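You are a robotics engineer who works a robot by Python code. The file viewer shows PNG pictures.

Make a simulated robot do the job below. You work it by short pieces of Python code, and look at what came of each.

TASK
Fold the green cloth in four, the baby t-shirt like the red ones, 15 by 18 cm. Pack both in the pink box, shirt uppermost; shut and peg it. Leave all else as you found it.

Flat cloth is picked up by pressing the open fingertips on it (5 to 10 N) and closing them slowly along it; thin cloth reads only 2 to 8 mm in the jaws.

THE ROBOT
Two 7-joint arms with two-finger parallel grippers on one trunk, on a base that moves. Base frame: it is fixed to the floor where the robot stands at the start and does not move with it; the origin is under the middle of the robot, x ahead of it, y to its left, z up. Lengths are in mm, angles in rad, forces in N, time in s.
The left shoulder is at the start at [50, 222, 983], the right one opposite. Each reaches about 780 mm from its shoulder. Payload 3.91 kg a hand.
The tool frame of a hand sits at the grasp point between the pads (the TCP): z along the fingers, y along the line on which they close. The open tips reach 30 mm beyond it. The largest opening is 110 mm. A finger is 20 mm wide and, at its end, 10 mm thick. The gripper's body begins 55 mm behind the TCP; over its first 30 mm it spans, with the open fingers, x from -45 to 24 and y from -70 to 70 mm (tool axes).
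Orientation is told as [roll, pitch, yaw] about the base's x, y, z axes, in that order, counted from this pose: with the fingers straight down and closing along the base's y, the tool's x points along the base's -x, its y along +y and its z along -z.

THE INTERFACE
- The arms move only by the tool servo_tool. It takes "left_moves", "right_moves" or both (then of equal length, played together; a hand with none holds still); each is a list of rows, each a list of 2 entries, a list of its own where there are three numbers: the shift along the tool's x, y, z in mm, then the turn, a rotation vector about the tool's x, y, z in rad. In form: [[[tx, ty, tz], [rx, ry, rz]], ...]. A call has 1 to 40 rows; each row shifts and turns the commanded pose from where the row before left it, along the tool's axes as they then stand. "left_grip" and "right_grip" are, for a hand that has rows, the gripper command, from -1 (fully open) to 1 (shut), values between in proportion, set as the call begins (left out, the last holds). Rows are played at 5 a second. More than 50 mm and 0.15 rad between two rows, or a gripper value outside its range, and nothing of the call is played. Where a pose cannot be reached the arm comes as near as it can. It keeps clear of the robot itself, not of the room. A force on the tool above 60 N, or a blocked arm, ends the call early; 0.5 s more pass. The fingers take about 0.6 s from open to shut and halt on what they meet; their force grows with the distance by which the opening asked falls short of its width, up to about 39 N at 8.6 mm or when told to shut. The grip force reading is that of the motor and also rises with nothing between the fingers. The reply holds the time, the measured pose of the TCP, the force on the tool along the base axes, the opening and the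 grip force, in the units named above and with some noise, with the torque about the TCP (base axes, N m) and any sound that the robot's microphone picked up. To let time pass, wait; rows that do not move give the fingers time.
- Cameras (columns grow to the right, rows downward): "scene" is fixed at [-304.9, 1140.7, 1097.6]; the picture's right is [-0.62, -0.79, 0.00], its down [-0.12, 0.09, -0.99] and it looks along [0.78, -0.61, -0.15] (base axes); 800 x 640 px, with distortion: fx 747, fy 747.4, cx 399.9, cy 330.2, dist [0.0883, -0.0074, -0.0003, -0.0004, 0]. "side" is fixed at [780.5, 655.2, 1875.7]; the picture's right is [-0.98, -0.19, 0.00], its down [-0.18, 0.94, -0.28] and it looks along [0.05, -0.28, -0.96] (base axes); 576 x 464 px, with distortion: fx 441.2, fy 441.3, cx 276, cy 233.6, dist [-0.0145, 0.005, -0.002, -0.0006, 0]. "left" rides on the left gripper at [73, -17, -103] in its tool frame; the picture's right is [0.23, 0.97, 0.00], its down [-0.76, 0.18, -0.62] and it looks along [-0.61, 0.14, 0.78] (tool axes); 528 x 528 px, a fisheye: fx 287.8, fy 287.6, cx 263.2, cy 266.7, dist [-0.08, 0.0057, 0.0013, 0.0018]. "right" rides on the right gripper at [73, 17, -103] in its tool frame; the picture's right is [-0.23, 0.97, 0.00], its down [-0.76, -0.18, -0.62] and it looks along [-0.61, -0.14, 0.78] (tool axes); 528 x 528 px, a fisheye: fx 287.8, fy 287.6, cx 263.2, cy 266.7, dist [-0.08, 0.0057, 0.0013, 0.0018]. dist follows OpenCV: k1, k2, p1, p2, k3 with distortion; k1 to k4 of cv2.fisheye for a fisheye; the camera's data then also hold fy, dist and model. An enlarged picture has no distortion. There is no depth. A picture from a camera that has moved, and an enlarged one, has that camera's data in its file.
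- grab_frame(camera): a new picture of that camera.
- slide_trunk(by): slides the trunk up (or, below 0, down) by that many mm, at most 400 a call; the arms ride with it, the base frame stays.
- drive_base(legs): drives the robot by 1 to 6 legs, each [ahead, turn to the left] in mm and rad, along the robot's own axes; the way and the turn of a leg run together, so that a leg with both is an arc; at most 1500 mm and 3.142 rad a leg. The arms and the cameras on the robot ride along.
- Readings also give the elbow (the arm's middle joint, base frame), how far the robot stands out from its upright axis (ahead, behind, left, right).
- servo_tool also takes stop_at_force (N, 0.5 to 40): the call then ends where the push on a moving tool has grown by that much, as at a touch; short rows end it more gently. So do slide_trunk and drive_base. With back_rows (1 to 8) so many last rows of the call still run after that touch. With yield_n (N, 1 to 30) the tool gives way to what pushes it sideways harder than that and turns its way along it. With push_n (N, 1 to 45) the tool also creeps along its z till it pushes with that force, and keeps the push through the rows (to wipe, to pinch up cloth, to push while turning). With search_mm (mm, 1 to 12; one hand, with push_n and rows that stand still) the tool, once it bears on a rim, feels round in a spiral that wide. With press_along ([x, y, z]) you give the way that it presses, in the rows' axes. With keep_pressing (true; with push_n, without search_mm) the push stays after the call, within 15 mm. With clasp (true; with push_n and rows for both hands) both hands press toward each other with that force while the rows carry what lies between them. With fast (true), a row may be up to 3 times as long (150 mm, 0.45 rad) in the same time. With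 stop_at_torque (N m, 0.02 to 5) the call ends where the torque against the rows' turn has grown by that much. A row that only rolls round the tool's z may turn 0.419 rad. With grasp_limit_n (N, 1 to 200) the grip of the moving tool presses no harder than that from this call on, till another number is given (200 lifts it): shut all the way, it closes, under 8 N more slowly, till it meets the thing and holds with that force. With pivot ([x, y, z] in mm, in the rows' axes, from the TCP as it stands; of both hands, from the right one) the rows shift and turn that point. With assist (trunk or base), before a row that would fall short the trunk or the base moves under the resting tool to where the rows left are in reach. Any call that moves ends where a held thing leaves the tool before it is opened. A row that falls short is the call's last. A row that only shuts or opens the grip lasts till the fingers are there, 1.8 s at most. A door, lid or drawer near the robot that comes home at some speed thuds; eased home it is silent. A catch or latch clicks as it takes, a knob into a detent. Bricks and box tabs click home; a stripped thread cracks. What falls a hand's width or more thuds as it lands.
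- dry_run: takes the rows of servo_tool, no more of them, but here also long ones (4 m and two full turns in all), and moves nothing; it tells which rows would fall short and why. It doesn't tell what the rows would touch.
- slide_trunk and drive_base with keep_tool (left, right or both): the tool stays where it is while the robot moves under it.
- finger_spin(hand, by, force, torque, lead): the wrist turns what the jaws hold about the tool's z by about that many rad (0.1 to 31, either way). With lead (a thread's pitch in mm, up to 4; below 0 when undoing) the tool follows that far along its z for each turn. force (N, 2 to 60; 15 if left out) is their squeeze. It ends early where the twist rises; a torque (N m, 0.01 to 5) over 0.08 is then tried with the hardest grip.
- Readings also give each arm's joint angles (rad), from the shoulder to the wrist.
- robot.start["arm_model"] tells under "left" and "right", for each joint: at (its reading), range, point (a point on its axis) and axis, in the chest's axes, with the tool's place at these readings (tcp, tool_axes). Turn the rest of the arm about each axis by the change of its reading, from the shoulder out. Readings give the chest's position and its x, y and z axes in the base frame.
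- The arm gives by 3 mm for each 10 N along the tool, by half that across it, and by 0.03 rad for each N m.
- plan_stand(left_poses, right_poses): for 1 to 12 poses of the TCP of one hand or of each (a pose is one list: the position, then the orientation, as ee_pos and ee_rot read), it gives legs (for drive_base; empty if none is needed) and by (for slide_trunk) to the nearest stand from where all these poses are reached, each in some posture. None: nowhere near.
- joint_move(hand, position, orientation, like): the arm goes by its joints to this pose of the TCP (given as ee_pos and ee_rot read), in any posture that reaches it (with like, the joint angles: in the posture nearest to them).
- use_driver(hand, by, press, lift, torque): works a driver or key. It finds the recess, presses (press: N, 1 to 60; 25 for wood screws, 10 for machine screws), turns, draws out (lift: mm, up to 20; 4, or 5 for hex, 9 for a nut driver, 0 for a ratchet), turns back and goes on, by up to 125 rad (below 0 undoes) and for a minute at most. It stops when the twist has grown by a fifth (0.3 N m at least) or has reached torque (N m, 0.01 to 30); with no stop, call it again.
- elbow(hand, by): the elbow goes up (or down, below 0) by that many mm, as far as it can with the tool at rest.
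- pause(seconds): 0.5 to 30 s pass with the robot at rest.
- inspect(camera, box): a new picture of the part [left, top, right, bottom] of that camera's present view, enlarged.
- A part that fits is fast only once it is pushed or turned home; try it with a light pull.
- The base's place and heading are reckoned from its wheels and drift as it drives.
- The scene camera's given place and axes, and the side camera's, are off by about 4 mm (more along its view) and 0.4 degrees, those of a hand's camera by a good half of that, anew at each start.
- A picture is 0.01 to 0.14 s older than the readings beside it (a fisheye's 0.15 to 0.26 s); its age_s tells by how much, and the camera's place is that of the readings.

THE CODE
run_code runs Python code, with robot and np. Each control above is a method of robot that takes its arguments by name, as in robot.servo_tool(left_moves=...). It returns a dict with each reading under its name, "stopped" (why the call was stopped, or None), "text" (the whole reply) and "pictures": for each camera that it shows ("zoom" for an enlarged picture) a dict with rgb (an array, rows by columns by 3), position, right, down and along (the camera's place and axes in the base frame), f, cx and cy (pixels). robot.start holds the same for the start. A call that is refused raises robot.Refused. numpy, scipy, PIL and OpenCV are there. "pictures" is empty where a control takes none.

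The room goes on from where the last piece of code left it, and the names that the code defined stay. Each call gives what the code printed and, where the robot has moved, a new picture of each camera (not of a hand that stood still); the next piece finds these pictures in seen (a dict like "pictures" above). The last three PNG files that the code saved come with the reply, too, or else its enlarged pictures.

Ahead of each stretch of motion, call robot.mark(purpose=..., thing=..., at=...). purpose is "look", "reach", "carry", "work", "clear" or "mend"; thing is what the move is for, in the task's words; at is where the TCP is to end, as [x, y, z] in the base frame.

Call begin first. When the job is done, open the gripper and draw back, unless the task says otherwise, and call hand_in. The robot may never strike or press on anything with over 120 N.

Request:
begin()

```text
The code runs in /workdir/runs/start0.
time: 0.0
left_ee_pos: [362.0, 178.2, 991.8]
left_ee_rot: [-0.002, 0.0, 0.0]
left_ft_force: [0.0, 0.0, 0.0]
left_ft_torque: [0.0, 0.0, 0.0]
left_grip_width: 109.9
left_grasp_force: 0.0
left_joint angles: [2.351, 0.792, -1.834, 1.902, -0.967, 1.691, -2.066]
left_elbow: [212.0, 421.0, 1136.0]
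right_ee_pos: [397.0, -72.4, 977.8]
right_ee_rot: [0.0, 0.0, 0.0]
right_ft_force: [0.0, 0.0, 0.0]
right_ft_torque: [0.0, 0.0, 0.0]
right_grip_width: 109.9
right_grasp_force: 0.1
right_joint angles: [2.105, 0.457, -1.628, 1.681, -1.073, 1.695, -1.902]
right_elbow: [288.0, -336.0, 1122.0]
trunk travel left (down, up): [-225.0, 258.0]
robot x, y, heading: [-2.0, -1.2, 0.001]
stands out: [440.0, 290.0, 490.0, 400.0]
chest position: [0.0, 0.0, 982.9]
chest axes: [[1.0, 0.0, 0.0], [0.0, 1.0, 0.0], [0.0, 0.0, 1.0]]
at 0 s; pictures: scene, right, left, side
```

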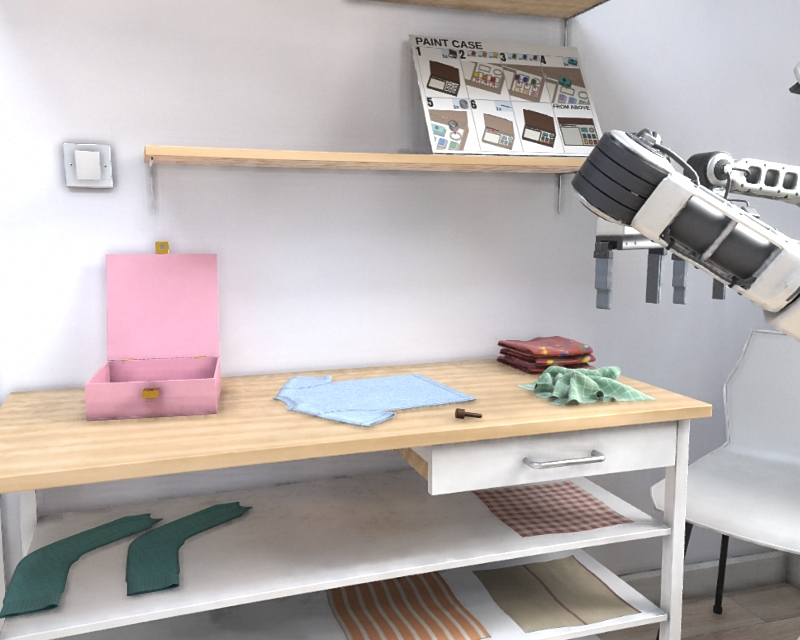

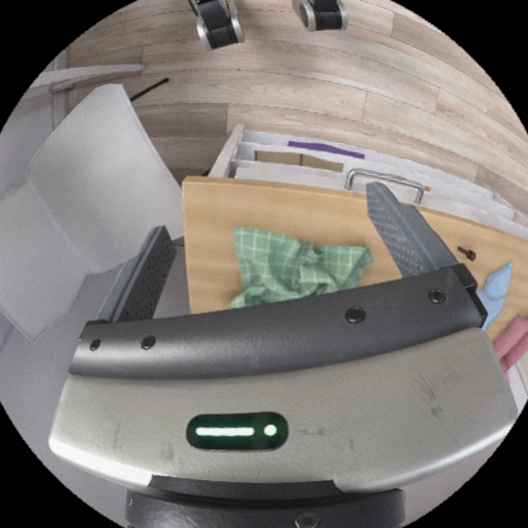

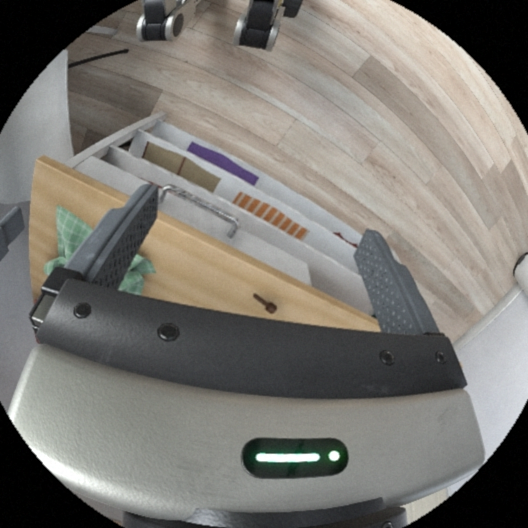

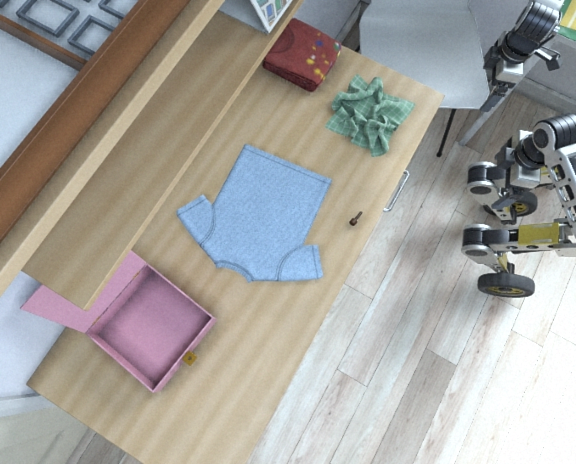

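```python
import numpy as np, cv2, json
from PIL import Image
print(robot.start.keys())
print(robot.start['arm_model'])
for k,v in robot.start['pictures'].items():
    print(k,{a:b for a,b in v.items() if a!='rgb'})
def save(im,name):
    Image.fromarray(im).save(name)
r=robot.inspect(camera='side',box=[250,0,450,200])
print(r.keys()); z=r['pictures']['zoom']; print({a:b for a,b in z.items() if a!='rgb'}, z['rgb'].shape)
save(z['rgb'],'a.png')
r=robot.inspect(camera='side',box=[160,120,380,300]); save(r['pictures']['zoom']['rgb'],'b.png')
r=robot.inspect(camera='side',box=[10,230,240,410]); save(r['pictures']['zoom']['rgb'],'c.png')
```

```text
dict_keys(['stopped', 'text', 'time', 'left_ee_pos', 'left_ee_rot', 'left_ft_force', 'left_ft_torque', 'left_grip_width', 'left_grasp_force', 'left_joint angles', 'left_elbow', 'right_ee_pos', 'right_ee_rot', 'right_ft_force', 'right_ft_torque', 'right_grip_width', 'right_grasp_force', 'right_joint angles', 'right_elbow', 'trunk travel left (down, up)', 'robot x, y, heading', 'stands out', 'chest position', 'chest axes', 'pictures', 'arm_model'])
{'left': {'at': [2.35026, 0.79273, -1.83434, 1.90293, -0.96709, 1.69087, -2.06647], 'range': [[-1.15192, 2.96706], [-0.40143, 2.56563], [-2.56563, 2.56563], [0.03491, 2.51327], [-2.86234, 2.86234], [-2.00713, 2.00713], [-3.00197, 3.00197]], 'point': [[50.0, 157.8, 0.0], [50.0, 222.2, 0.0], [94.6, 285.8, 44.0], [212.0, 420.7, 152.8], [269.4, 349.3, 175.2], [362.0, 178.4, 198.9], [362.0, 178.3, 143.9]], 'axis': [[0.0, -1.0, 0.0], [-0.703, 0.0, 0.7112], [-0.4992, -0.7123, -0.4934], [0.5467, 0.1828, -0.8171], [-0.4728, 0.8728, -0.1211], [0.8793, 0.4763, 0.0001], [-0.0007, 0.001, 1.0]], 'slides': [False, False, False, False, False, False, False], 'tcp': [362.1, 178.2, 8.9], 'tool_axes': [[-1.0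, -0.0008, -0.0007], [-0.0008, 1.0, -0.001], [0.0007, -0.001, -1.0]]}, 'right': {'at': [2.10539, 0.45797, -1.62787, 1.68005, -1.07355, 1.69524, -1.90189], 'range': [[-1.15192, 2.96706], [-0.40143, 2.56563], [-2.56563, 2.56563], [0.03491, 2.51327], [-2.86234, 2.86234], [-2.00713, 2.00713], [-3.00197, 3.00197]], 'point': [[50.0, -157.8, 0.0], [50.0, -222.2, 0.0], [118.9, -261.7, 40.8], [287.9, -335.9, 139.5], [333.8, -256.3, 160.5], [396.9, -72.5, 185.0], [396.9, -72.5, 130.0]], 'axis': [[0.0, -1.0, 0.0], [0.5095, 0.0, -0.8605], [0.7718, -0.4422, 0.457], [-0.487, 0.0511, 0.8719], [0.3223, 0.9384, 0.125], [-0.9458, 0.3249, -0.0002], [0.0005, 0.0008, -1.0]], 'slides': [False, False, False, False, False, False, False], 'tcp': [397.0, -72.4, -5.0], 'tool_axes': [[-1.0, -0.0002, -0.0005], [-0.0002, 1.0, 0.0008], [0.0005, 0.0008, -1.0]]}}
scene {'position': array([-304.9, 1140.7, 1097.6]), 'right': array([-0.618 , -0.7862,  0.    ]), 'down': array([-0.1175,  0.0924, -0.9888]), 'along': array([ 0.7774, -0.611 , -0.1495]), 'f': 747.0, 'cx': 399.9, 'cy': 330.2, 'fy': 747.4, 'dist': array([ 0.0883, -0.0074, -0.0003, -0.0004,  0.    ]), 'model': 'radial', 'age_s': 0.043}
right {'position': array([ 323.8,  -54.9, 1080.5]), 'right': array([0.2261, 0.9741, 0.0027]), 'down': array([ 0.761 , -0.1783,  0.6237]), 'along': array([ 0.6081, -0.139 , -0.7817]), 'f': 287.8, 'cx': 263.2, 'cy': 266.7, 'fy': 287.6, 'dist': array([-0.08  ,  0.0057,  0.0013,  0.0018]), 'model': 'fisheye', 'age_s': 0.217}
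left {'position': array([ 288.4,  161. , 1094.9]), 'right': array([-2.288e-01,  9.735e-01,  2.000e-04]), 'down': array([0.7605, 0.1786, 0.6243]), 'along': array([ 0.6076,  0.143 , -0.7813]), 'f': 287.8, 'cx': 263.2, 'cy': 266.7, 'fy': 287.6, 'dist': array([-0.08  ,  0.0057,  0.0013,  0.0018]), 'model': 'fisheye', 'age_s': 0.197}
side {'position': array([ 780.5,  655.2, 1875.7]), 'right': array([-0.9814, -0.192 ,  0.    ]), 'down': array([-0.1842,  0.9414, -0.2827]), 'along': array([ 0.0543, -0.2774, -0.9592]), 'f': 441.2, 'cx': 276.0, 'cy': 233.6, 'fy': 441.3, 'dist': array([-0.0145,  0.005 , -0.002 , -0.0006,  0.    ]), 'model': 'radial', 'age_s': 0.047}
dict_keys(['stopped', 'text', '2.30 times; it has an f, cx and cy of its own', 'pictures'])
{'position': array([ 780.5,  655.2, 1875.7]), 'right': array([-0.9814, -0.192 ,  0.    ]), 'down': array([-0.1842,  0.9414, -0.2827]), 'along': array([ 0.0543, -0.2774, -0.9592]), 'f': 1014.1, 'cx': 116.9, 'cy': 537.7, 'age_s': 0.047} (461, 576, 3)
at 0 s; pictures: a.png, b.png, c.png
```

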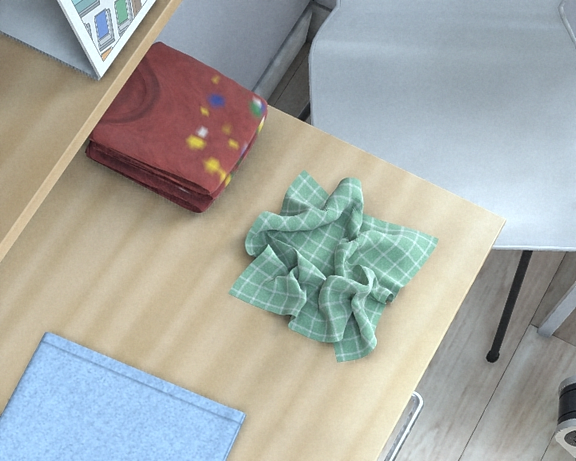

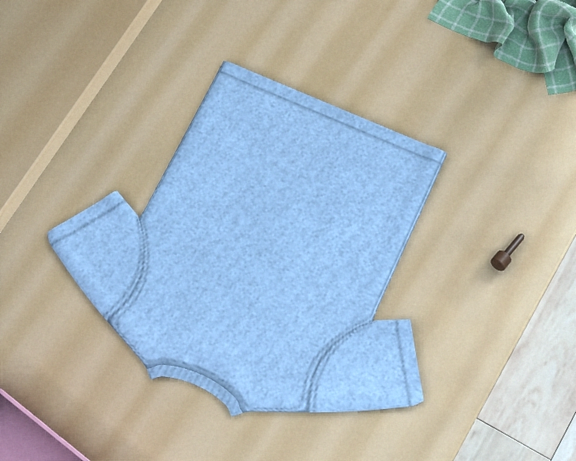

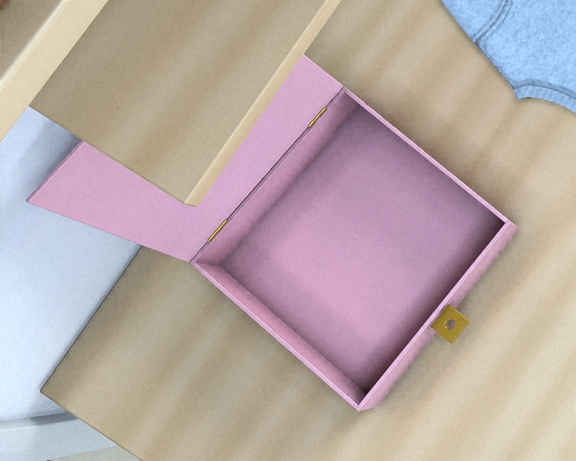

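```python
Z={}
def zoom(cam,box,name):
    r=robot.inspect(camera=cam,box=box); z=r['pictures']['zoom']; Z[name]=z; save(z['rgb'],name+'.png'); return z
zoom('scene',[60,225,260,435],'s_box')
zoom('scene',[480,310,680,430],'s_red')
zoom('scene',[260,340,500,450],'s_shirt')
```

```text
at 0 s; pictures: s_box.png, s_red.png, s_shirt.png
```

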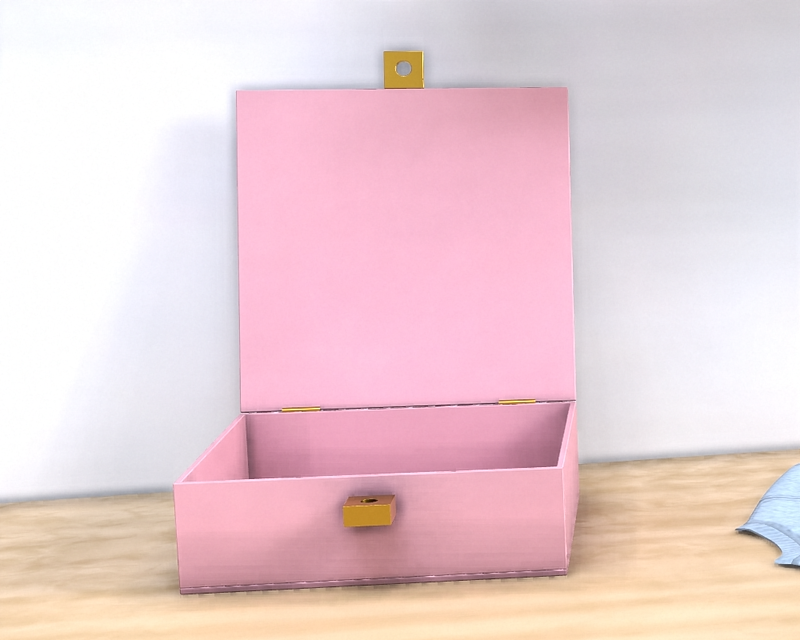

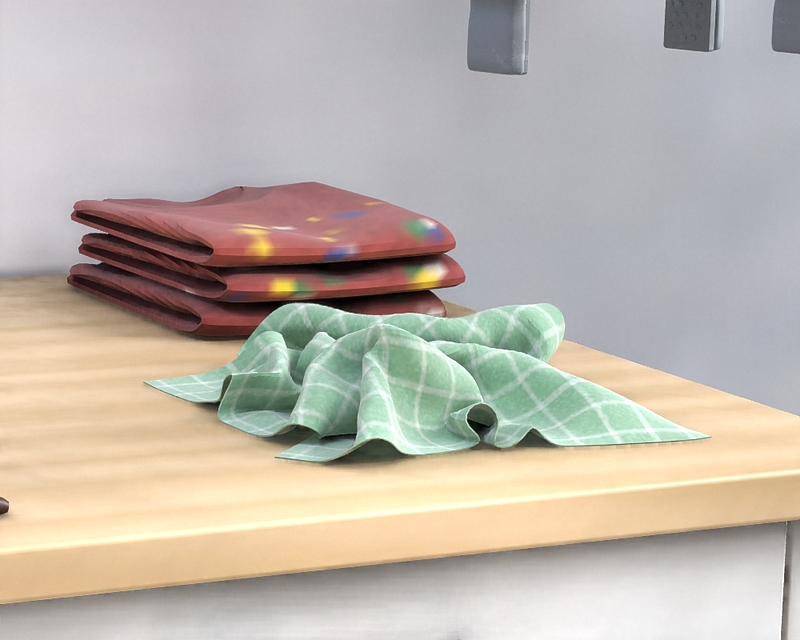

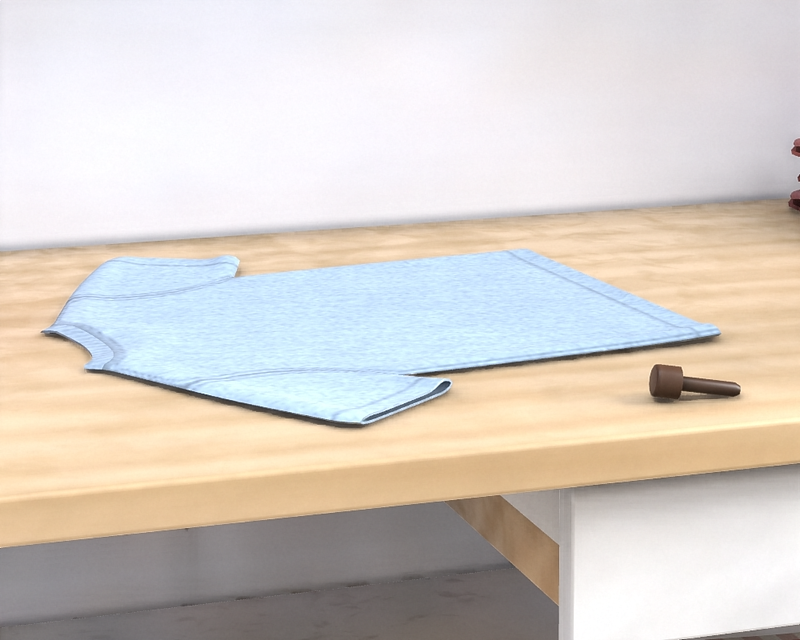

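```python
zoom('side',[255,10,355,95],'d_red')
zoom('side',[320,65,425,165],'d_cloth')
zoom('side',[195,225,295,305],'d_collar')
```

```text
at 0 s; pictures: d_red.png, d_cloth.png, d_collar.png
```

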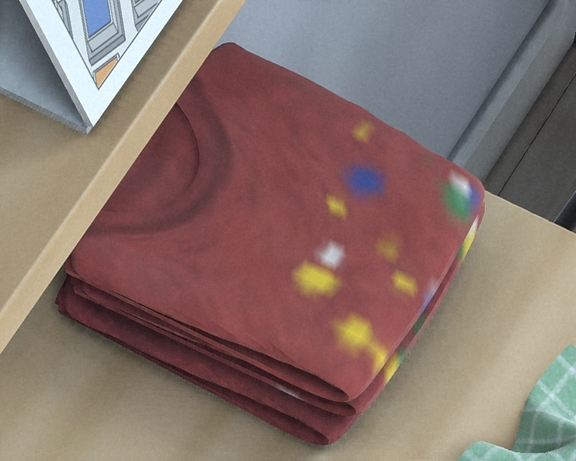

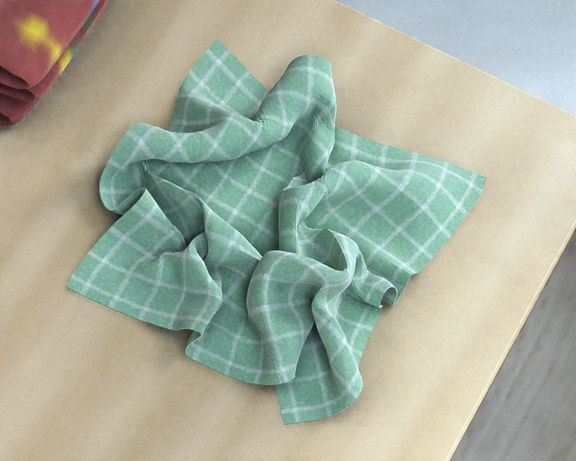

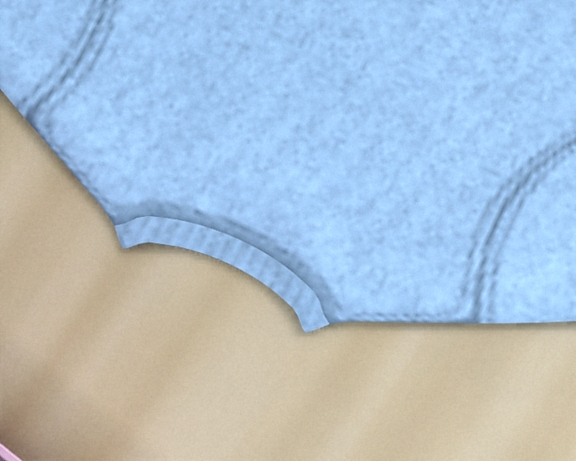

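```python
def ray(c,u,v):
    f=c['f']; fy=c.get('fy',f)
    if 'dist' in c and c.get('dist') is not None:
        K=np.array([[f,0,c['cx']],[0,fy,c['cy']],[0,0,1.]])
        p=np.array([[[u,v]]],float)
        if c.get('model')=='fisheye':
            x,y=cv2.fisheye.undistortPoints(p,K,np.array(c['dist'],float))[0,0]
        else:
            x,y=cv2.undistortPoints(p,K,np.array(c['dist'],float))[0,0]
    else:
        x=(u-c['cx'])/f; y=(v-c['cy'])/fy
    d=x*np.array(c['right'])+y*np.array(c['down'])+np.array(c['along'])
    return np.array(c['position'],float), d/np.linalg.norm(d)
def onz(c,u,v,z):
    o,d=ray(c,u,v); return o+d*(z-o[2])/d[2]
def tri(*obs):
    A=np.zeros((3,3)); b=np.zeros(3); rs=[]
    for c,u,v in obs:
        o,d=ray(c,u,v); M=np.eye(3)-np.outer(d,d); A+=M; b+=M@o; rs.append((o,M))
    p=np.linalg.solve(A,b)
    return p,[round(float(np.linalg.norm(M@(p-o))),1) for o,M in rs]
def proj(c,P):
    P=np.atleast_2d(np.array(P,float))-np.array(c['position'])
    X=np.stack([P@np.array(c['right']),P@np.array(c['down']),P@np.array(c['along'])],1)
    f=c['f']; fy=c.get('fy',f)
    K=np.array([[f,0,c['cx']],[0,fy,c['cy']],[0,0,1.]])
    if c.get('dist') is not None:
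        if c.get('model')=='fisheye':
            return cv2.fisheye.projectPoints(X[:,None,:].copy(),np.zeros(3),np.zeros(3),K,np.array(c['dist'],float))[0][:,0]
        return cv2.projectPoints(X,np.zeros(3),np.zeros(3),K,np.array(c['dist'],float))[0][:,0]
    return np.stack([f*X[:,0]/X[:,2]+c['cx'],fy*X[:,1]/X[:,2]+c['cy']],1)
np.set_printoptions(precision=1,suppress=True)
zoom('side',[250,0,450,200],'a'); zoom('side',[160,120,380,300],'b'); zoom('side',[10,230,240,410],'c')
P={}
def T(n,*obs):
    p,e=tri(*obs); P[n]=p; print(n,p,e)
T('hemFar',(Z['b'],225,61),(Z['s_shirt'],524,249))
T('hemNear',(Z['b'],446,151),(Z['s_shirt'],720,333))
T('slNearLow',(Z['b'],411,320),(Z['s_shirt'],451,381))
T('slNearTop',(Z['b'],423,402),(Z['s_shirt'],362,424))
T('colNear',(Z['b'],232,416),(Z['s_shirt'],86,369))
T('colFar',(Z['b'],152,379),(Z['s_shirt'],42,332))
T('slFarLow',(Z['b'],118,191),(Z['s_shirt'],236,257))
T('pegtip',(Z['b'],522,235),(Z['s_shirt'],740,389))
T('peghead',(Z['b'],497,266),(Z['s_shirt'],655,381))
T('boxFL',(Z['c'],360,409),(Z['s_box'],174,484))
T('boxFR',(Z['c'],511,223),(Z['s_box'],563,468))
T('boxBR',(Z['c'],345,90),(Z['s_box'],575,402))
T('boxBL',(Z['c'],193,263),(Z['s_box'],243,414))
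T('lidL',(Z['c'],27,202),(Z['s_box'],236,90))
T('hole',(Z['c'],450,324),(Z['s_box'],370,501))
T('cA',(Z['d_cloth'],487,177),(Z['s_red'],711,436))
T('cB',(Z['d_cloth'],284,424),(Z['s_red'],275,457))
T('cC',(Z['d_cloth'],67,288),(Z['s_red'],144,382))
S=robot.start['pictures']
T('tabFR',(S['side'],444,96),(S['scene'],712,404))
T('tabBL',(S['side'],27,383),(S['scene'],10,393))
```

```text
hemFar [979.9  82.8 745.6] [1.8, 1.8]
hemNear [722.8 144.3 746.6] [0.4, 0.4]
slNearLow [728.8 338.9 748.6] [0.3, 0.3]
slNearTop [701.7 419.2 744.6] [1.7, 1.7]
colNear [889.8 471.4 743.6] [0.4, 0.4]
colFar [978.1 450.3 744.5] [0.0, 0.0]
slFarLow [1059.9  260.2  750.8] [1.0, 1.0]
pegtip [627.9 222.5 745.7] [1.6, 1.6]
peghead [649.8 264.1 752.4] [1.5, 1.5]
boxFL [1043.9  773.4  807.7] [1.8, 1.8]
boxFR [946.2 581.1 808.1] [0.1, 0.1]
boxBR [1138.   485.3  808.5] [0.4, 0.4]
boxBL [1234.5  676.3  808.2] [0.7, 0.7]
lidL [1285.   653.  1020.3] [1.0, 1.0]
hole [983.1 683.7 796.1] [0.5, 0.5]
cA [ 516.7 -143.9  742.6] [1.9, 1.9]
cB [621.3  53.1 742.4] [1.5, 1.5]
cC [767.3 -13.1 743.5] [1.4, 1.4]
tabFR [ 434.2 -188.6  741.4] [4.7, 4.7]
tabBL [1372.2  823.5  739.1] [3.6, 3.6]
at 0 s; pictures: a.png, b.png, c.png
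```

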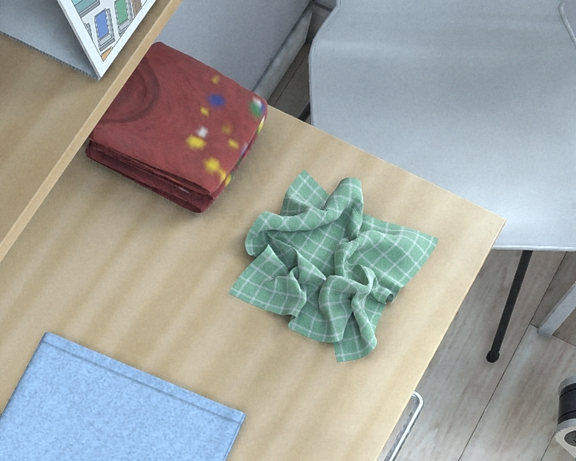

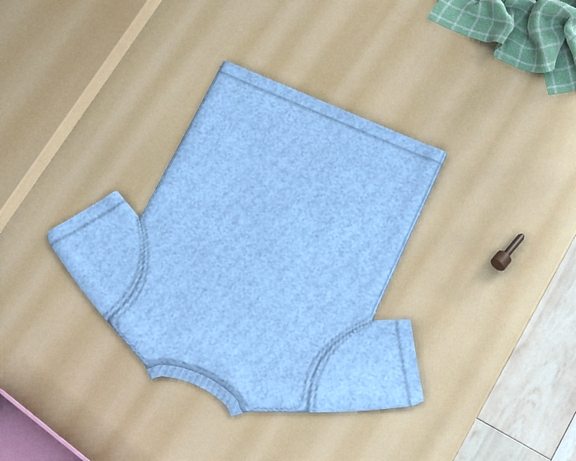

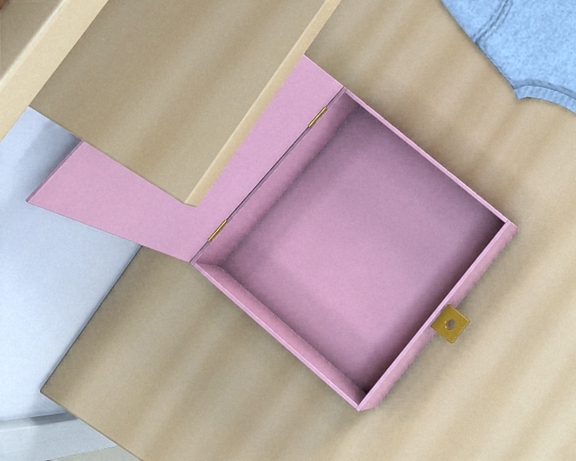

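```python
ZT=740.
for uv in [(444,96),(248,463),(350,273),(27,383),(340,45),(145,463),(170,195)]:
    print(uv,onz(S['side'],*uv,ZT))
T('shelfFL',(S['side'],85,309),(S['scene'],146,146))
T('shelfBL',(S['side'],22,271),(S['scene'],144,152))
for uv in [(85,309),(222,118),(303,0)]: print('shelf',onz(S['side'],*uv,P['shelfFL'][2]))
a=onz(S['side'],444,96,ZT); b=onz(S['side'],248,463,ZT)
d=(b-a)/np.linalg.norm(b-a); print(d, np.degrees(np.arctan2(d[0],d[1])))
```

```text
(444, 96) [ 437.6 -185.2  740. ]
(248, 463) [801.4 888.6 740. ]
(350, 273) [634.  395.1 740. ]
(27, 383) [1370.4  819.9  740. ]
(340, 45) [ 767.5 -303.6  740. ]
(145, 463) [1037.8  935.3  740. ]
(170, 195) [1152.6  274.2  740. ]
shelfFL [1072.7  635.5 1220.5] [1.4, 1.4]
shelfBL [1185.3  599.1 1219.1] [1.2, 1.2]
shelf [1072.2  634.2 1220.5]
shelf [ 945.2  284.9 1220.5]
shelf [ 854.6   17.6 1220.5]
[0.3 0.9 0. ] 18.716455091474334
at 0 s; pictures: none, as the robot has not moved
```

```python
TH=-np.radians(18.9)
O=np.array([437.6,-185.2]); U=np.array([np.cos(TH),np.sin(TH)]); V=np.array([-np.sin(TH),np.cos(TH)])
def W(u,v,z=ZT): 
    p=O+u*U+v*V; return np.array([p[0],p[1],z])
def UV(p): 
    q=np.array(p[:2])-O; return np.array([q@U,q@V]+([p[2]] if len(p)>2 else []))
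def ortho(c,u0,u1,v0,v1,z=ZT+2,s=1.0,grid=50,name=None):
    us=np.arange(u1,u0,-1/s); vs=np.arange(v1,v0,-1/s)
    uu,vv=np.meshgrid(us,vs,indexing='ij')
    Pw=np.stack([O[0]+uu*U[0]+vv*V[0],O[1]+uu*U[1]+vv*V[1],np.full(uu.shape,z)],-1).reshape(-1,3)
    px=proj(c,Pw).reshape(uu.shape+(2,)).astype(np.float32)
    im=cv2.remap(np.ascontiguousarray(c['rgb']),px[...,0],px[...,1],cv2.INTER_CUBIC)
    raw=im.copy()
    if grid:
        ov=im.copy()
        for g in np.arange(np.ceil(u0/grid)*grid,u1,grid):
            y=int(round((u1-g)*s)); cv2.line(ov,(0,y),(im.shape[1],y),(255,255,0),1)
        for g in np.arange(np.ceil(v0/grid)*grid,v1,grid):
            x=int(round((v1-g)*s)); cv2.line(ov,(x,0),(x,im.shape[0]),(255,255,0),1)
        im=cv2.addWeighted(ov,0.35,im,0.65,0)
        for g in np.arange(np.ceil(u0/grid)*grid,u1,grid):
            y=int(round((u1-g)*s)); cv2.putText(im,str(int(g)),(2,y-2),0,0.4,(0,0,0),1)
        for g in np.arange(np.ceil(v0/grid)*grid,v1,grid):
            x=int(round((v1-g)*s)); cv2.putText(im,str(int(g)),(x+2,12),0,0.4,(0,0,0),1)
    if name: save(im,name+'.png')
    return raw
ortho(S['side'],-100,650,-100,1350,s=0.9,name='o')
for k,p in P.items(): print(k,UV(p))
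print('robot',UV([0,0]))
```

```text
hemFar [426.2 429.2 745.6]
hemNear [163.1 404.1 746.6]
slNearLow [105.7 590.2 748.6]
slNearTop [ 54.1 657.4 744.6]
colNear [215.1 767.7 743.6]
colFar [305.5 776.3 744.5]
slFarLow [444.4 623.  750.8]
pegtip [ 48.  447.4 745.7]
peghead [ 55.2 493.8 752.4]
boxFL [ 263.1 1103.3  807.7]
boxFR [232.9 889.7 808.1]
boxBR [445.5 861.2 808.5]
boxBL [ 474.9 1073.2  808.2]
lidL [ 530.2 1067.5 1020.3]
hole [234.6 998.7 796.1]
cA [ 61.5  64.7 742.6]
cB [ 96.6 285.  742.4]
cC [256.2 269.6 743.5]
tabFR [ -2.2  -4.3 741.4]
tabBL [ 557.5 1257.1  739.1]
shelfFL [ 335.   982.2 1220.5]
shelfBL [ 453.4  984.2 1219.1]
robot [-474.    33.5]
at 0 s; pictures: o.png
```

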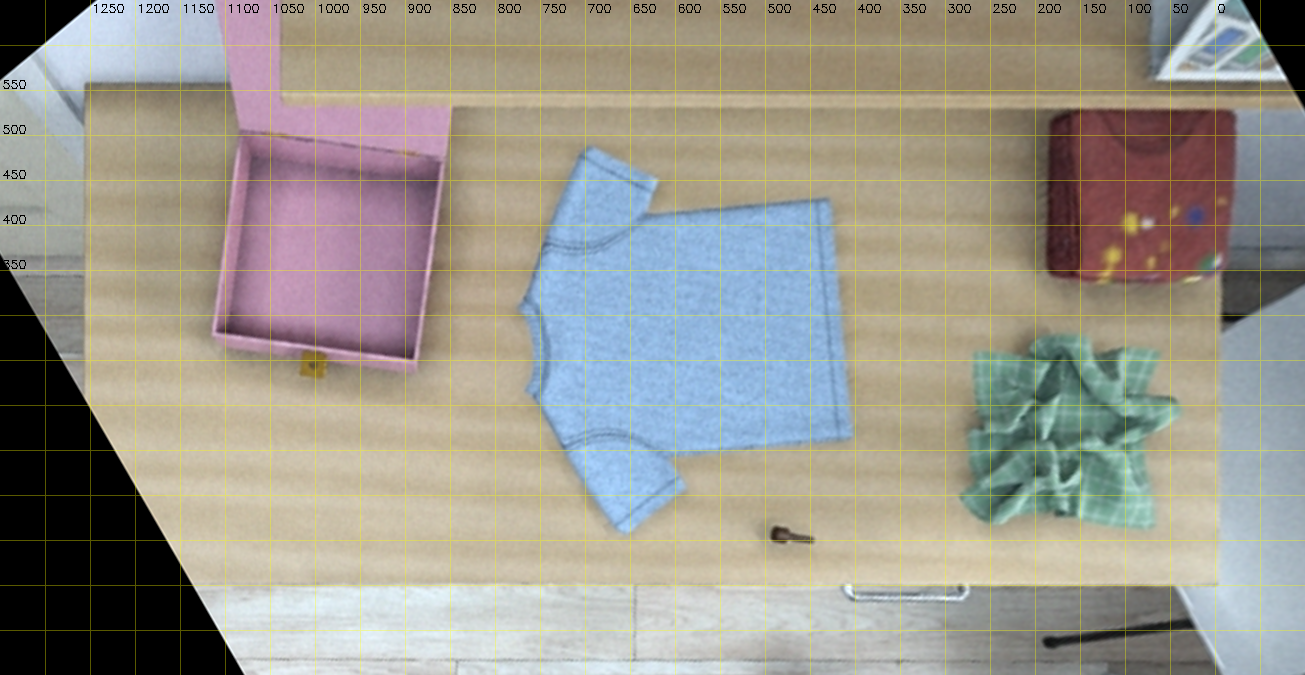

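```python
zoom('side',[420,130,576,320],'r_base')
ortho(Z['d_cloth'],30,300,20,320,s=3,name='o')
for z in [0,100,300,500,700]:
    print(z,onz(S['side'],464,240,z),onz(S['side'],478,283,z),onz(S['side'],505,283,z))
print(robot.start['text'])
import inspect as I
print([m for m in dir(robot) if not m.startswith('_')])
```

```text
0 [ 64.  -17.4   0. ] [-10.1 164.2   0. ] [-125.1  142.1    0. ]
100 [102.2  18.5 100. ] [ 32.  190.3 100. ] [-76.8 169.4 100. ]
300 [178.6  90.2 300. ] [116.3 242.7 300. ] [ 19.7 224.2 300. ]
500 [255.  161.9 500. ] [200.6 295.1 500. ] [116.3 278.9 500. ]
700 [331.4 233.6 700. ] [284.9 347.4 700. ] [212.9 333.6 700. ]
time: 0.0
left_ee_pos: [362.0, 178.2, 991.8]
left_ee_rot: [-0.002, 0.0, 0.0]
left_ft_force: [0.0, 0.0, 0.0]
left_ft_torque: [0.0, 0.0, 0.0]
left_grip_width: 109.9
left_grasp_force: 0.0
left_joint angles: [2.351, 0.792, -1.834, 1.902, -0.967, 1.691, -2.066]
left_elbow: [212.0, 421.0, 1136.0]
right_ee_pos: [397.0, -72.4, 977.8]
right_ee_rot: [0.0, 0.0, 0.0]
right_ft_force: [0.0, 0.0, 0.0]
right_ft_torque: [0.0, 0.0, 0.0]
right_grip_width: 109.9
right_grasp_force: 0.1
right_joint angles: [2.105, 0.457, -1.628, 1.681, -1.073, 1.695, -1.902]
right_elbow: [288.0, -336.0, 1122.0]
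trunk travel left (down, up): [-225.0, 258.0]
robot x, y, heading: [-2.0, -1.2, 0.001]
stands out: [440.0, 290.0, 490.0, 400.0]
chest position: [0.0, 0.0, 982.9]
chest axes: [[1.0, 0.0, 0.0], [0.0, 1.0, 0.0], [0.0, 0.0, 1.0]]
['Refused', 'start']
at 0 s; pictures: r_base.png, o.png
```

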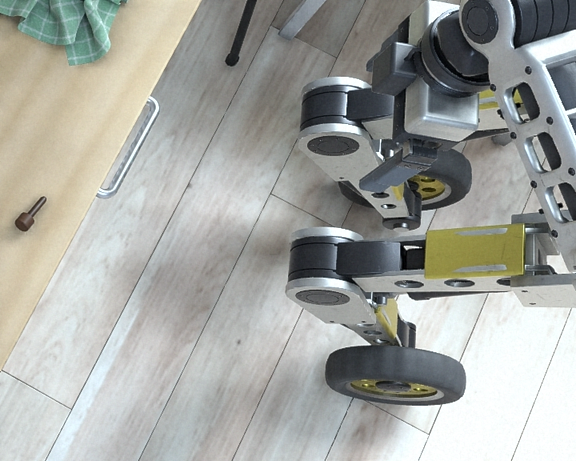

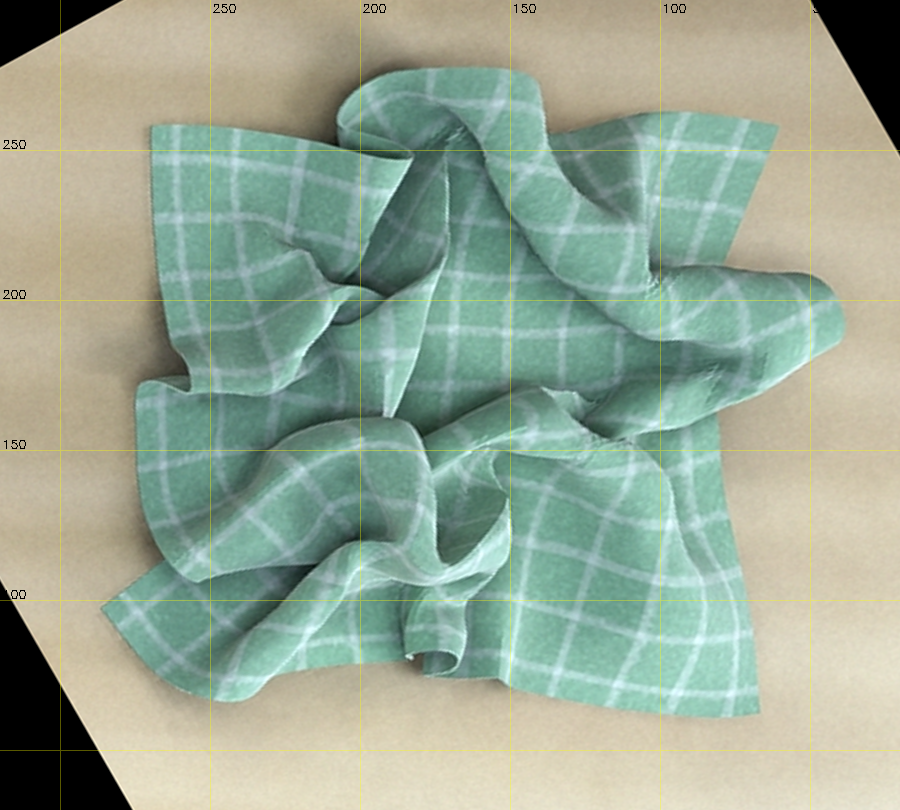

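```python
zoom('left',[120,0,320,80],'kl'); zoom('right',[170,0,370,80],'kr')
T('kneeL',(S['side'],476,240),(S['left'],259,35),(S['right'],326,16))
T('kneeR',(S['side'],480,180),(S['left'],155,20),(S['right'],220,32))
def onu(c,u,v,uu):
    o,d=ray(c,u,v); t=(uu-(o[:2]-O)@U)/(d[:2]@U); return UV(o+t*d)
for uv in [(668,532),(664,618),(690,425),(432,493),(432,447),(530,466),(600,458)]:
    print(uv,onu(S['scene'],*uv,25))
T('handleL',(S['side'],387,210),(S['scene'],534,466)); print(UV(P['handleL']))
T('sh1',(S['right'],243,128),(S['scene'],690,425)); 
zoom('scene',[400,400,800,640],'low')
```

```text
kneeL [175.1 124.4 414.1] [6.0, 3.4, 3.1]
kneeR [ 160.4 -126.1  393.8] [14.6, 24.5, 10.5]
(668, 532) [ 25.   54.2 485.7]
(664, 618) [ 25.   56.  309.1]
(690, 425) [ 25.   14.6 697.1]
(432, 493) [ 25.  550.5 623.7]
(432, 447) [ 25.  550.9 706. ]
(530, 466) [ 25.  359.9 651.2]
(600, 458) [ 25.  213.3 651. ]
handleL [545.8 173.  665.3] [0.1, 0.1]
[-13.7 374.  665.3]
sh1 [394.5 -85.9 726.3] [14.6, 14.6]
at 0 s; pictures: kl.png, kr.png, low.png
```

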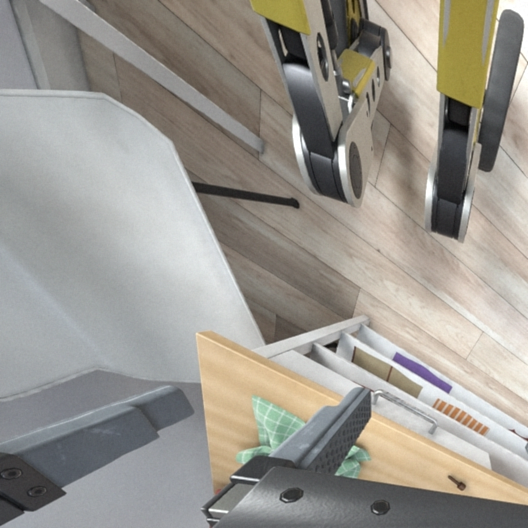

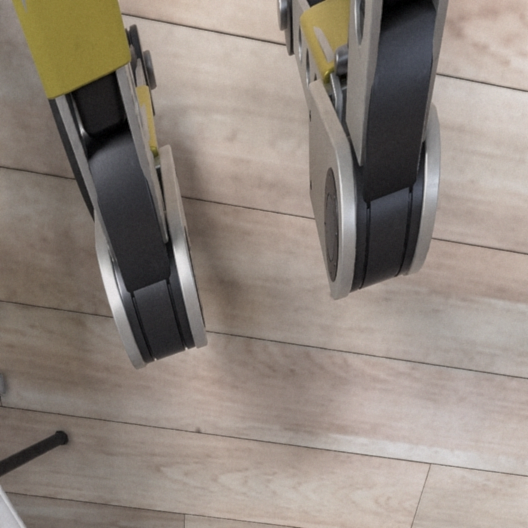

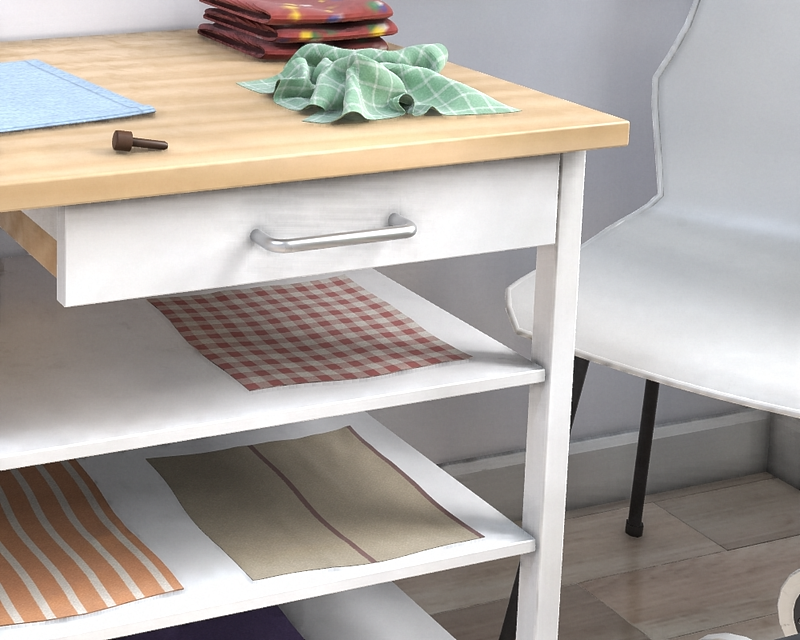

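```python
from scipy.spatial.transform import Rotation as Ro, Slerp
from scipy.interpolate import PchipInterpolator, CubicSpline
R0=np.diag([-1.,1,-1])
def Rrpy(r): return Ro.from_euler('xyz',r).as_matrix()@R0
def rpy(R): return Ro.from_matrix(R@R0).as_euler('xyz')
def RT(yaw=0,tilt=0,roll=0):
    # table-relative: yaw (deg, left +), tilt (deg, + = fingers point away along hand's forward), roll about forward
    return Ro.from_euler('z',TH+np.radians(yaw)).as_matrix()@Ro.from_euler('x',np.radians(roll)).as_matrix()@Ro.from_euler('y',-np.radians(tilt)).as_matrix()@R0
ST=dict(robot.start)
def upd(r):
    for k,v in r.items():
        if k not in('pictures',): ST[k]=v
    return r
def cur(h): return np.array(ST[h+'_ee_pos'],float),Rrpy(ST[h+'_ee_rot'])
def tip(h):
    p,R=cur(h); return p+30*R[:,2]
def TP(u,v,h,R): # TCP pose for fingertip at table coords, h above table
    return W(u,v,ZT+h)-30*R[:,2],R
def rows_from(p,R,poses):
    out=[]
    for q,Q in poses:
        out.append([[float(x) for x in R.T@(q-p)],[float(x) for x in Ro.from_matrix(R.T@Q).as_rotvec()]]); p,R=q,Q
    return out
def g(w): return float(np.clip(1-2*w/110,-1,1))
def show(r=None):
    if r is not None: upd(r); print('t',r['time'],'stopped:',r['stopped'])
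    for h in('left','right'):
        p,R=cur(h)
        print(h,'tip',UV(tip(h))-[0,0,ZT],'rpy',np.degrees(rpy(Ro.from_euler('z',-TH).as_matrix()@R)),'F',ST[h+'_ft_force'],'w',ST[h+'_grip_width'],'gf',ST[h+'_grasp_force'],'elb',UV(ST[h+'_elbow']))
    b=ST['robot x, y, heading']; print('base',UV(b[:2]),round(np.degrees(b[2]-TH),1),'chest z',ST['chest position'][2])
def virt(pose,stand):
    # express a world pose as it would be for the present stand if the robot stood at stand=(u,v,heading deg)
    b=ST['robot x, y, heading']; sp=W(stand[0],stand[1],0); a=TH+np.radians(stand[2])
    M=Ro.from_euler('z',b[2]-a).as_matrix()
    return M@(pose[0]-sp)+np.array([b[0],b[1],0]),M@pose[1]
def dry(L=None,Rr=None,stand=None):
    kw={}
    for h,ps in(('left',L),('right',Rr)):
        if ps:
            if stand: ps=[virt(x,stand) for x in ps]
            kw[h+'_moves']=rows_from(*cur(h),ps)
    r=robot.dry_run(**kw); print(r['text']); return r
show()
print('chair',UV(onz(S['side'],488,108,450)),UV(onz(S['side'],441,108,450)),'easel foot',UV(onz(S['side'],466,143,0)))
st=(-270,200,0); D=RT()
dry([TP(245,243,60,D),TP(245,243,0,D),TP(170,260,200,D),TP(170,340,340,D),TP(200,340,330,D),TP(40,340,150,D),TP(220,340,5,D)],
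    [TP(245,90,60,D),TP(245,90,0,D),TP(170,100,200,D),TP(170,100,340,D),TP(200,100,330,D),TP(40,100,150,D),TP(220,100,5,D)],st)
```

```text
left tip [-189.2  319.3  221.8] rpy [-0.1  0.  18.9] F [0.0, 0.0, 0.0] w 109.9 gf 0.0 elb [-409.8  500.4 1136. ]
right tip [-74.9  93.6 207.8] rpy [ 0.   0.  18.9] F [0.0, 0.0, 0.0] w 109.9 gf 0.1 elb [ -92.7 -191.1 1122. ]
base [-475.5   31.7] 19.0 chest z 982.9
chair [-175.1 -266.4  450. ] [ -24.3 -179.1  450. ] easel foot [-227.9 -408.     0. ]
every row is in reach
at 0 s; pictures: scene, side
```

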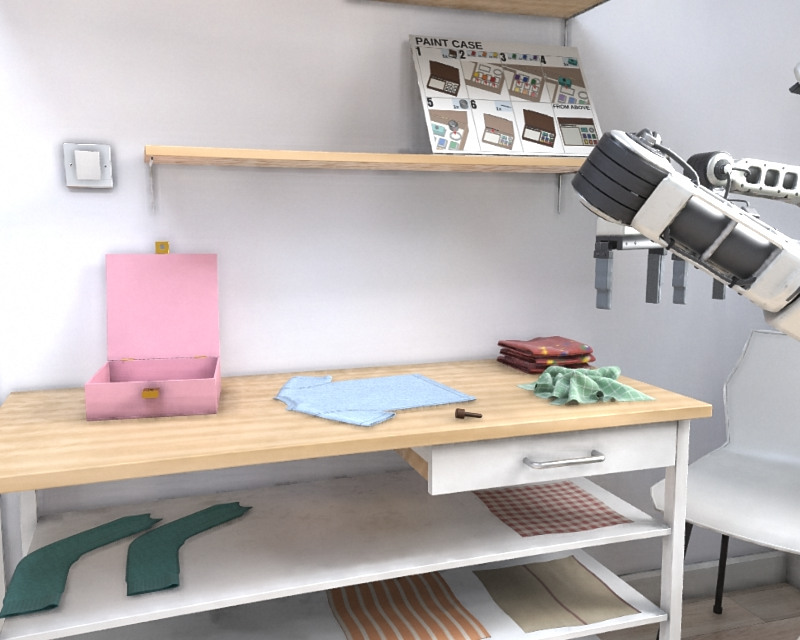

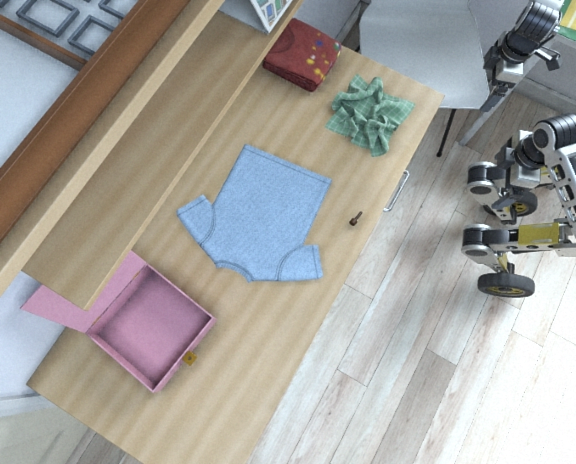

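```python
def basepose():
    b=ST['robot x, y, heading']; return np.r_[UV(b[:2]),np.degrees(b[2]-TH)]
def scurve(target,h1):
    u,v,h0=basepose(); h0,h1,h2=np.radians([h0,h1,target[2]])
    def ch(a,b):
        d=b-a; k=1 if abs(d)<1e-6 else np.sin(d/2)/(d/2); return k*np.array([np.cos((a+b)/2),np.sin((a+b)/2)])
    L=np.linalg.solve(np.stack([ch(h0,h1),ch(h1,h2)],1),np.array(target[:2])-[u,v])
    return [[float(L[0]),float(h1-h0)],[float(L[1]),float(h2-h1)]]
legs=scurve((-275,160,5),53); print(legs)
robot.mark(purpose='reach',thing='green cloth',at=W(235,245,ZT+30).tolist())
r=robot.drive_base(legs=legs); show(r); print(r['text'])
```

```text
[[125.4759627303812, 0.5941572749300663], [118.27532764050764, -0.8377580409572781]]
t 4.3 stopped: None
left tip [ 69.4 374.2 221.7] rpy [0.  0.  5.7] F [-0.9, 2.2, 0.1] w 109.9 gf 0.1 elb [-103.9  601.  1135. ]
right tip [128.4 128.5 207.8] rpy [0.1 0.  5.7] F [0.5, -0.8, 0.5] w 109.9 gf 0.0 elb [  46.7 -144.5 1122. ]
base [-274.   160.5] 5.6 chest z 982.9
time: 4.3
left_ee_pos: [624.5, 146.3, 991.7]
left_ee_rot: [0.0, 0.0, -0.23]
left_ft_force: [-0.9, 2.2, 0.1]
left_ft_torque: [-0.29, -0.07, 0.17]
left_grip_width: 109.9
left_grasp_force: 0.1
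left_joint angles: [2.347, 0.791, -1.833, 1.902, -0.969, 1.691, -2.065]
left_elbow: [534.0, 417.0, 1135.0]
right_ee_pos: [600.7, -105.3, 977.8]
right_ee_rot: [0.002, 0.0, -0.23]
right_ft_force: [0.5, -0.8, 0.5]
right_ft_torque: [0.16, 0.01, -0.13]
right_grip_width: 109.9
right_grasp_force: 0.0
right_joint angles: [2.105, 0.459, -1.627, 1.682, -1.075, 1.696, -1.901]
right_elbow: [435.0, -337.0, 1122.0]
trunk travel left (down, up): [-225.0, 258.0]
robot x, y, heading: [230.4, 55.4, -0.233]
stands out: [440.0, 290.0, 490.0, 400.0]
chest position: [231.1, 56.0, 982.9]
chest axes: [[0.9736, -0.2283, 0.0001], [0.2283, 0.9736, -0.0001], [-0.0001, 0.0001, 1.0]]
at 4 s; pictures: scene, right, left, side
```

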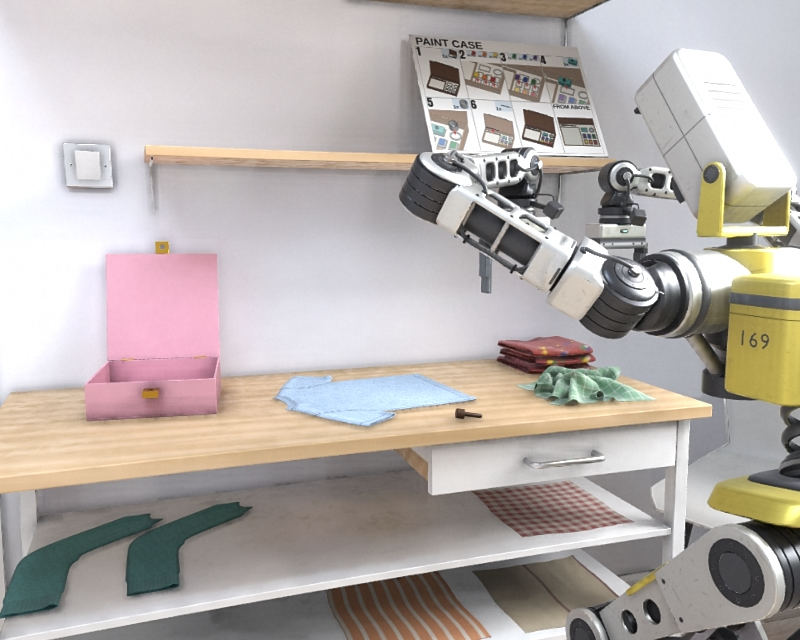

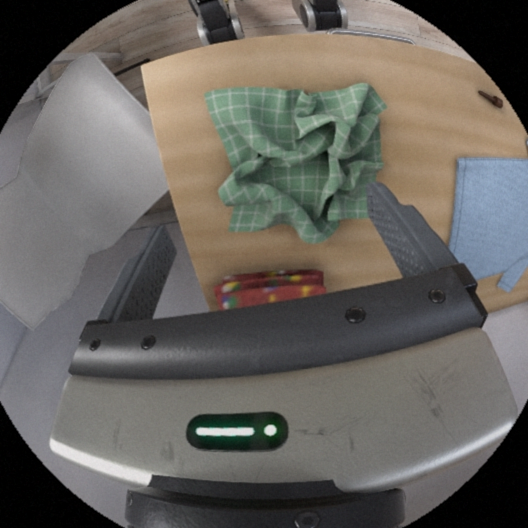

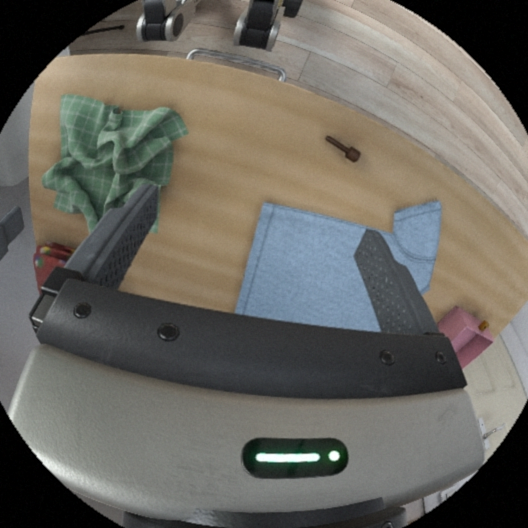

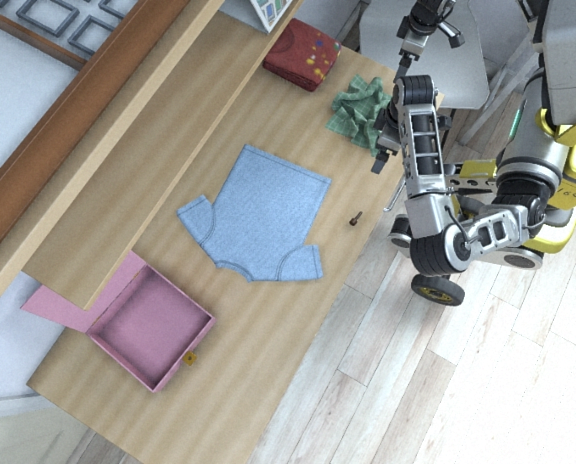

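```python
ortho(seen['right'],-20,340,-20,520,s=2,name='o1')
ortho(seen['left'],-20,340,-20,520,s=2,name='o2')
ortho(S['side'],-20,340,-20,520,s=2,name='o3')
```

```text
at 4 s; pictures: o1.png, o2.png, o3.png
```

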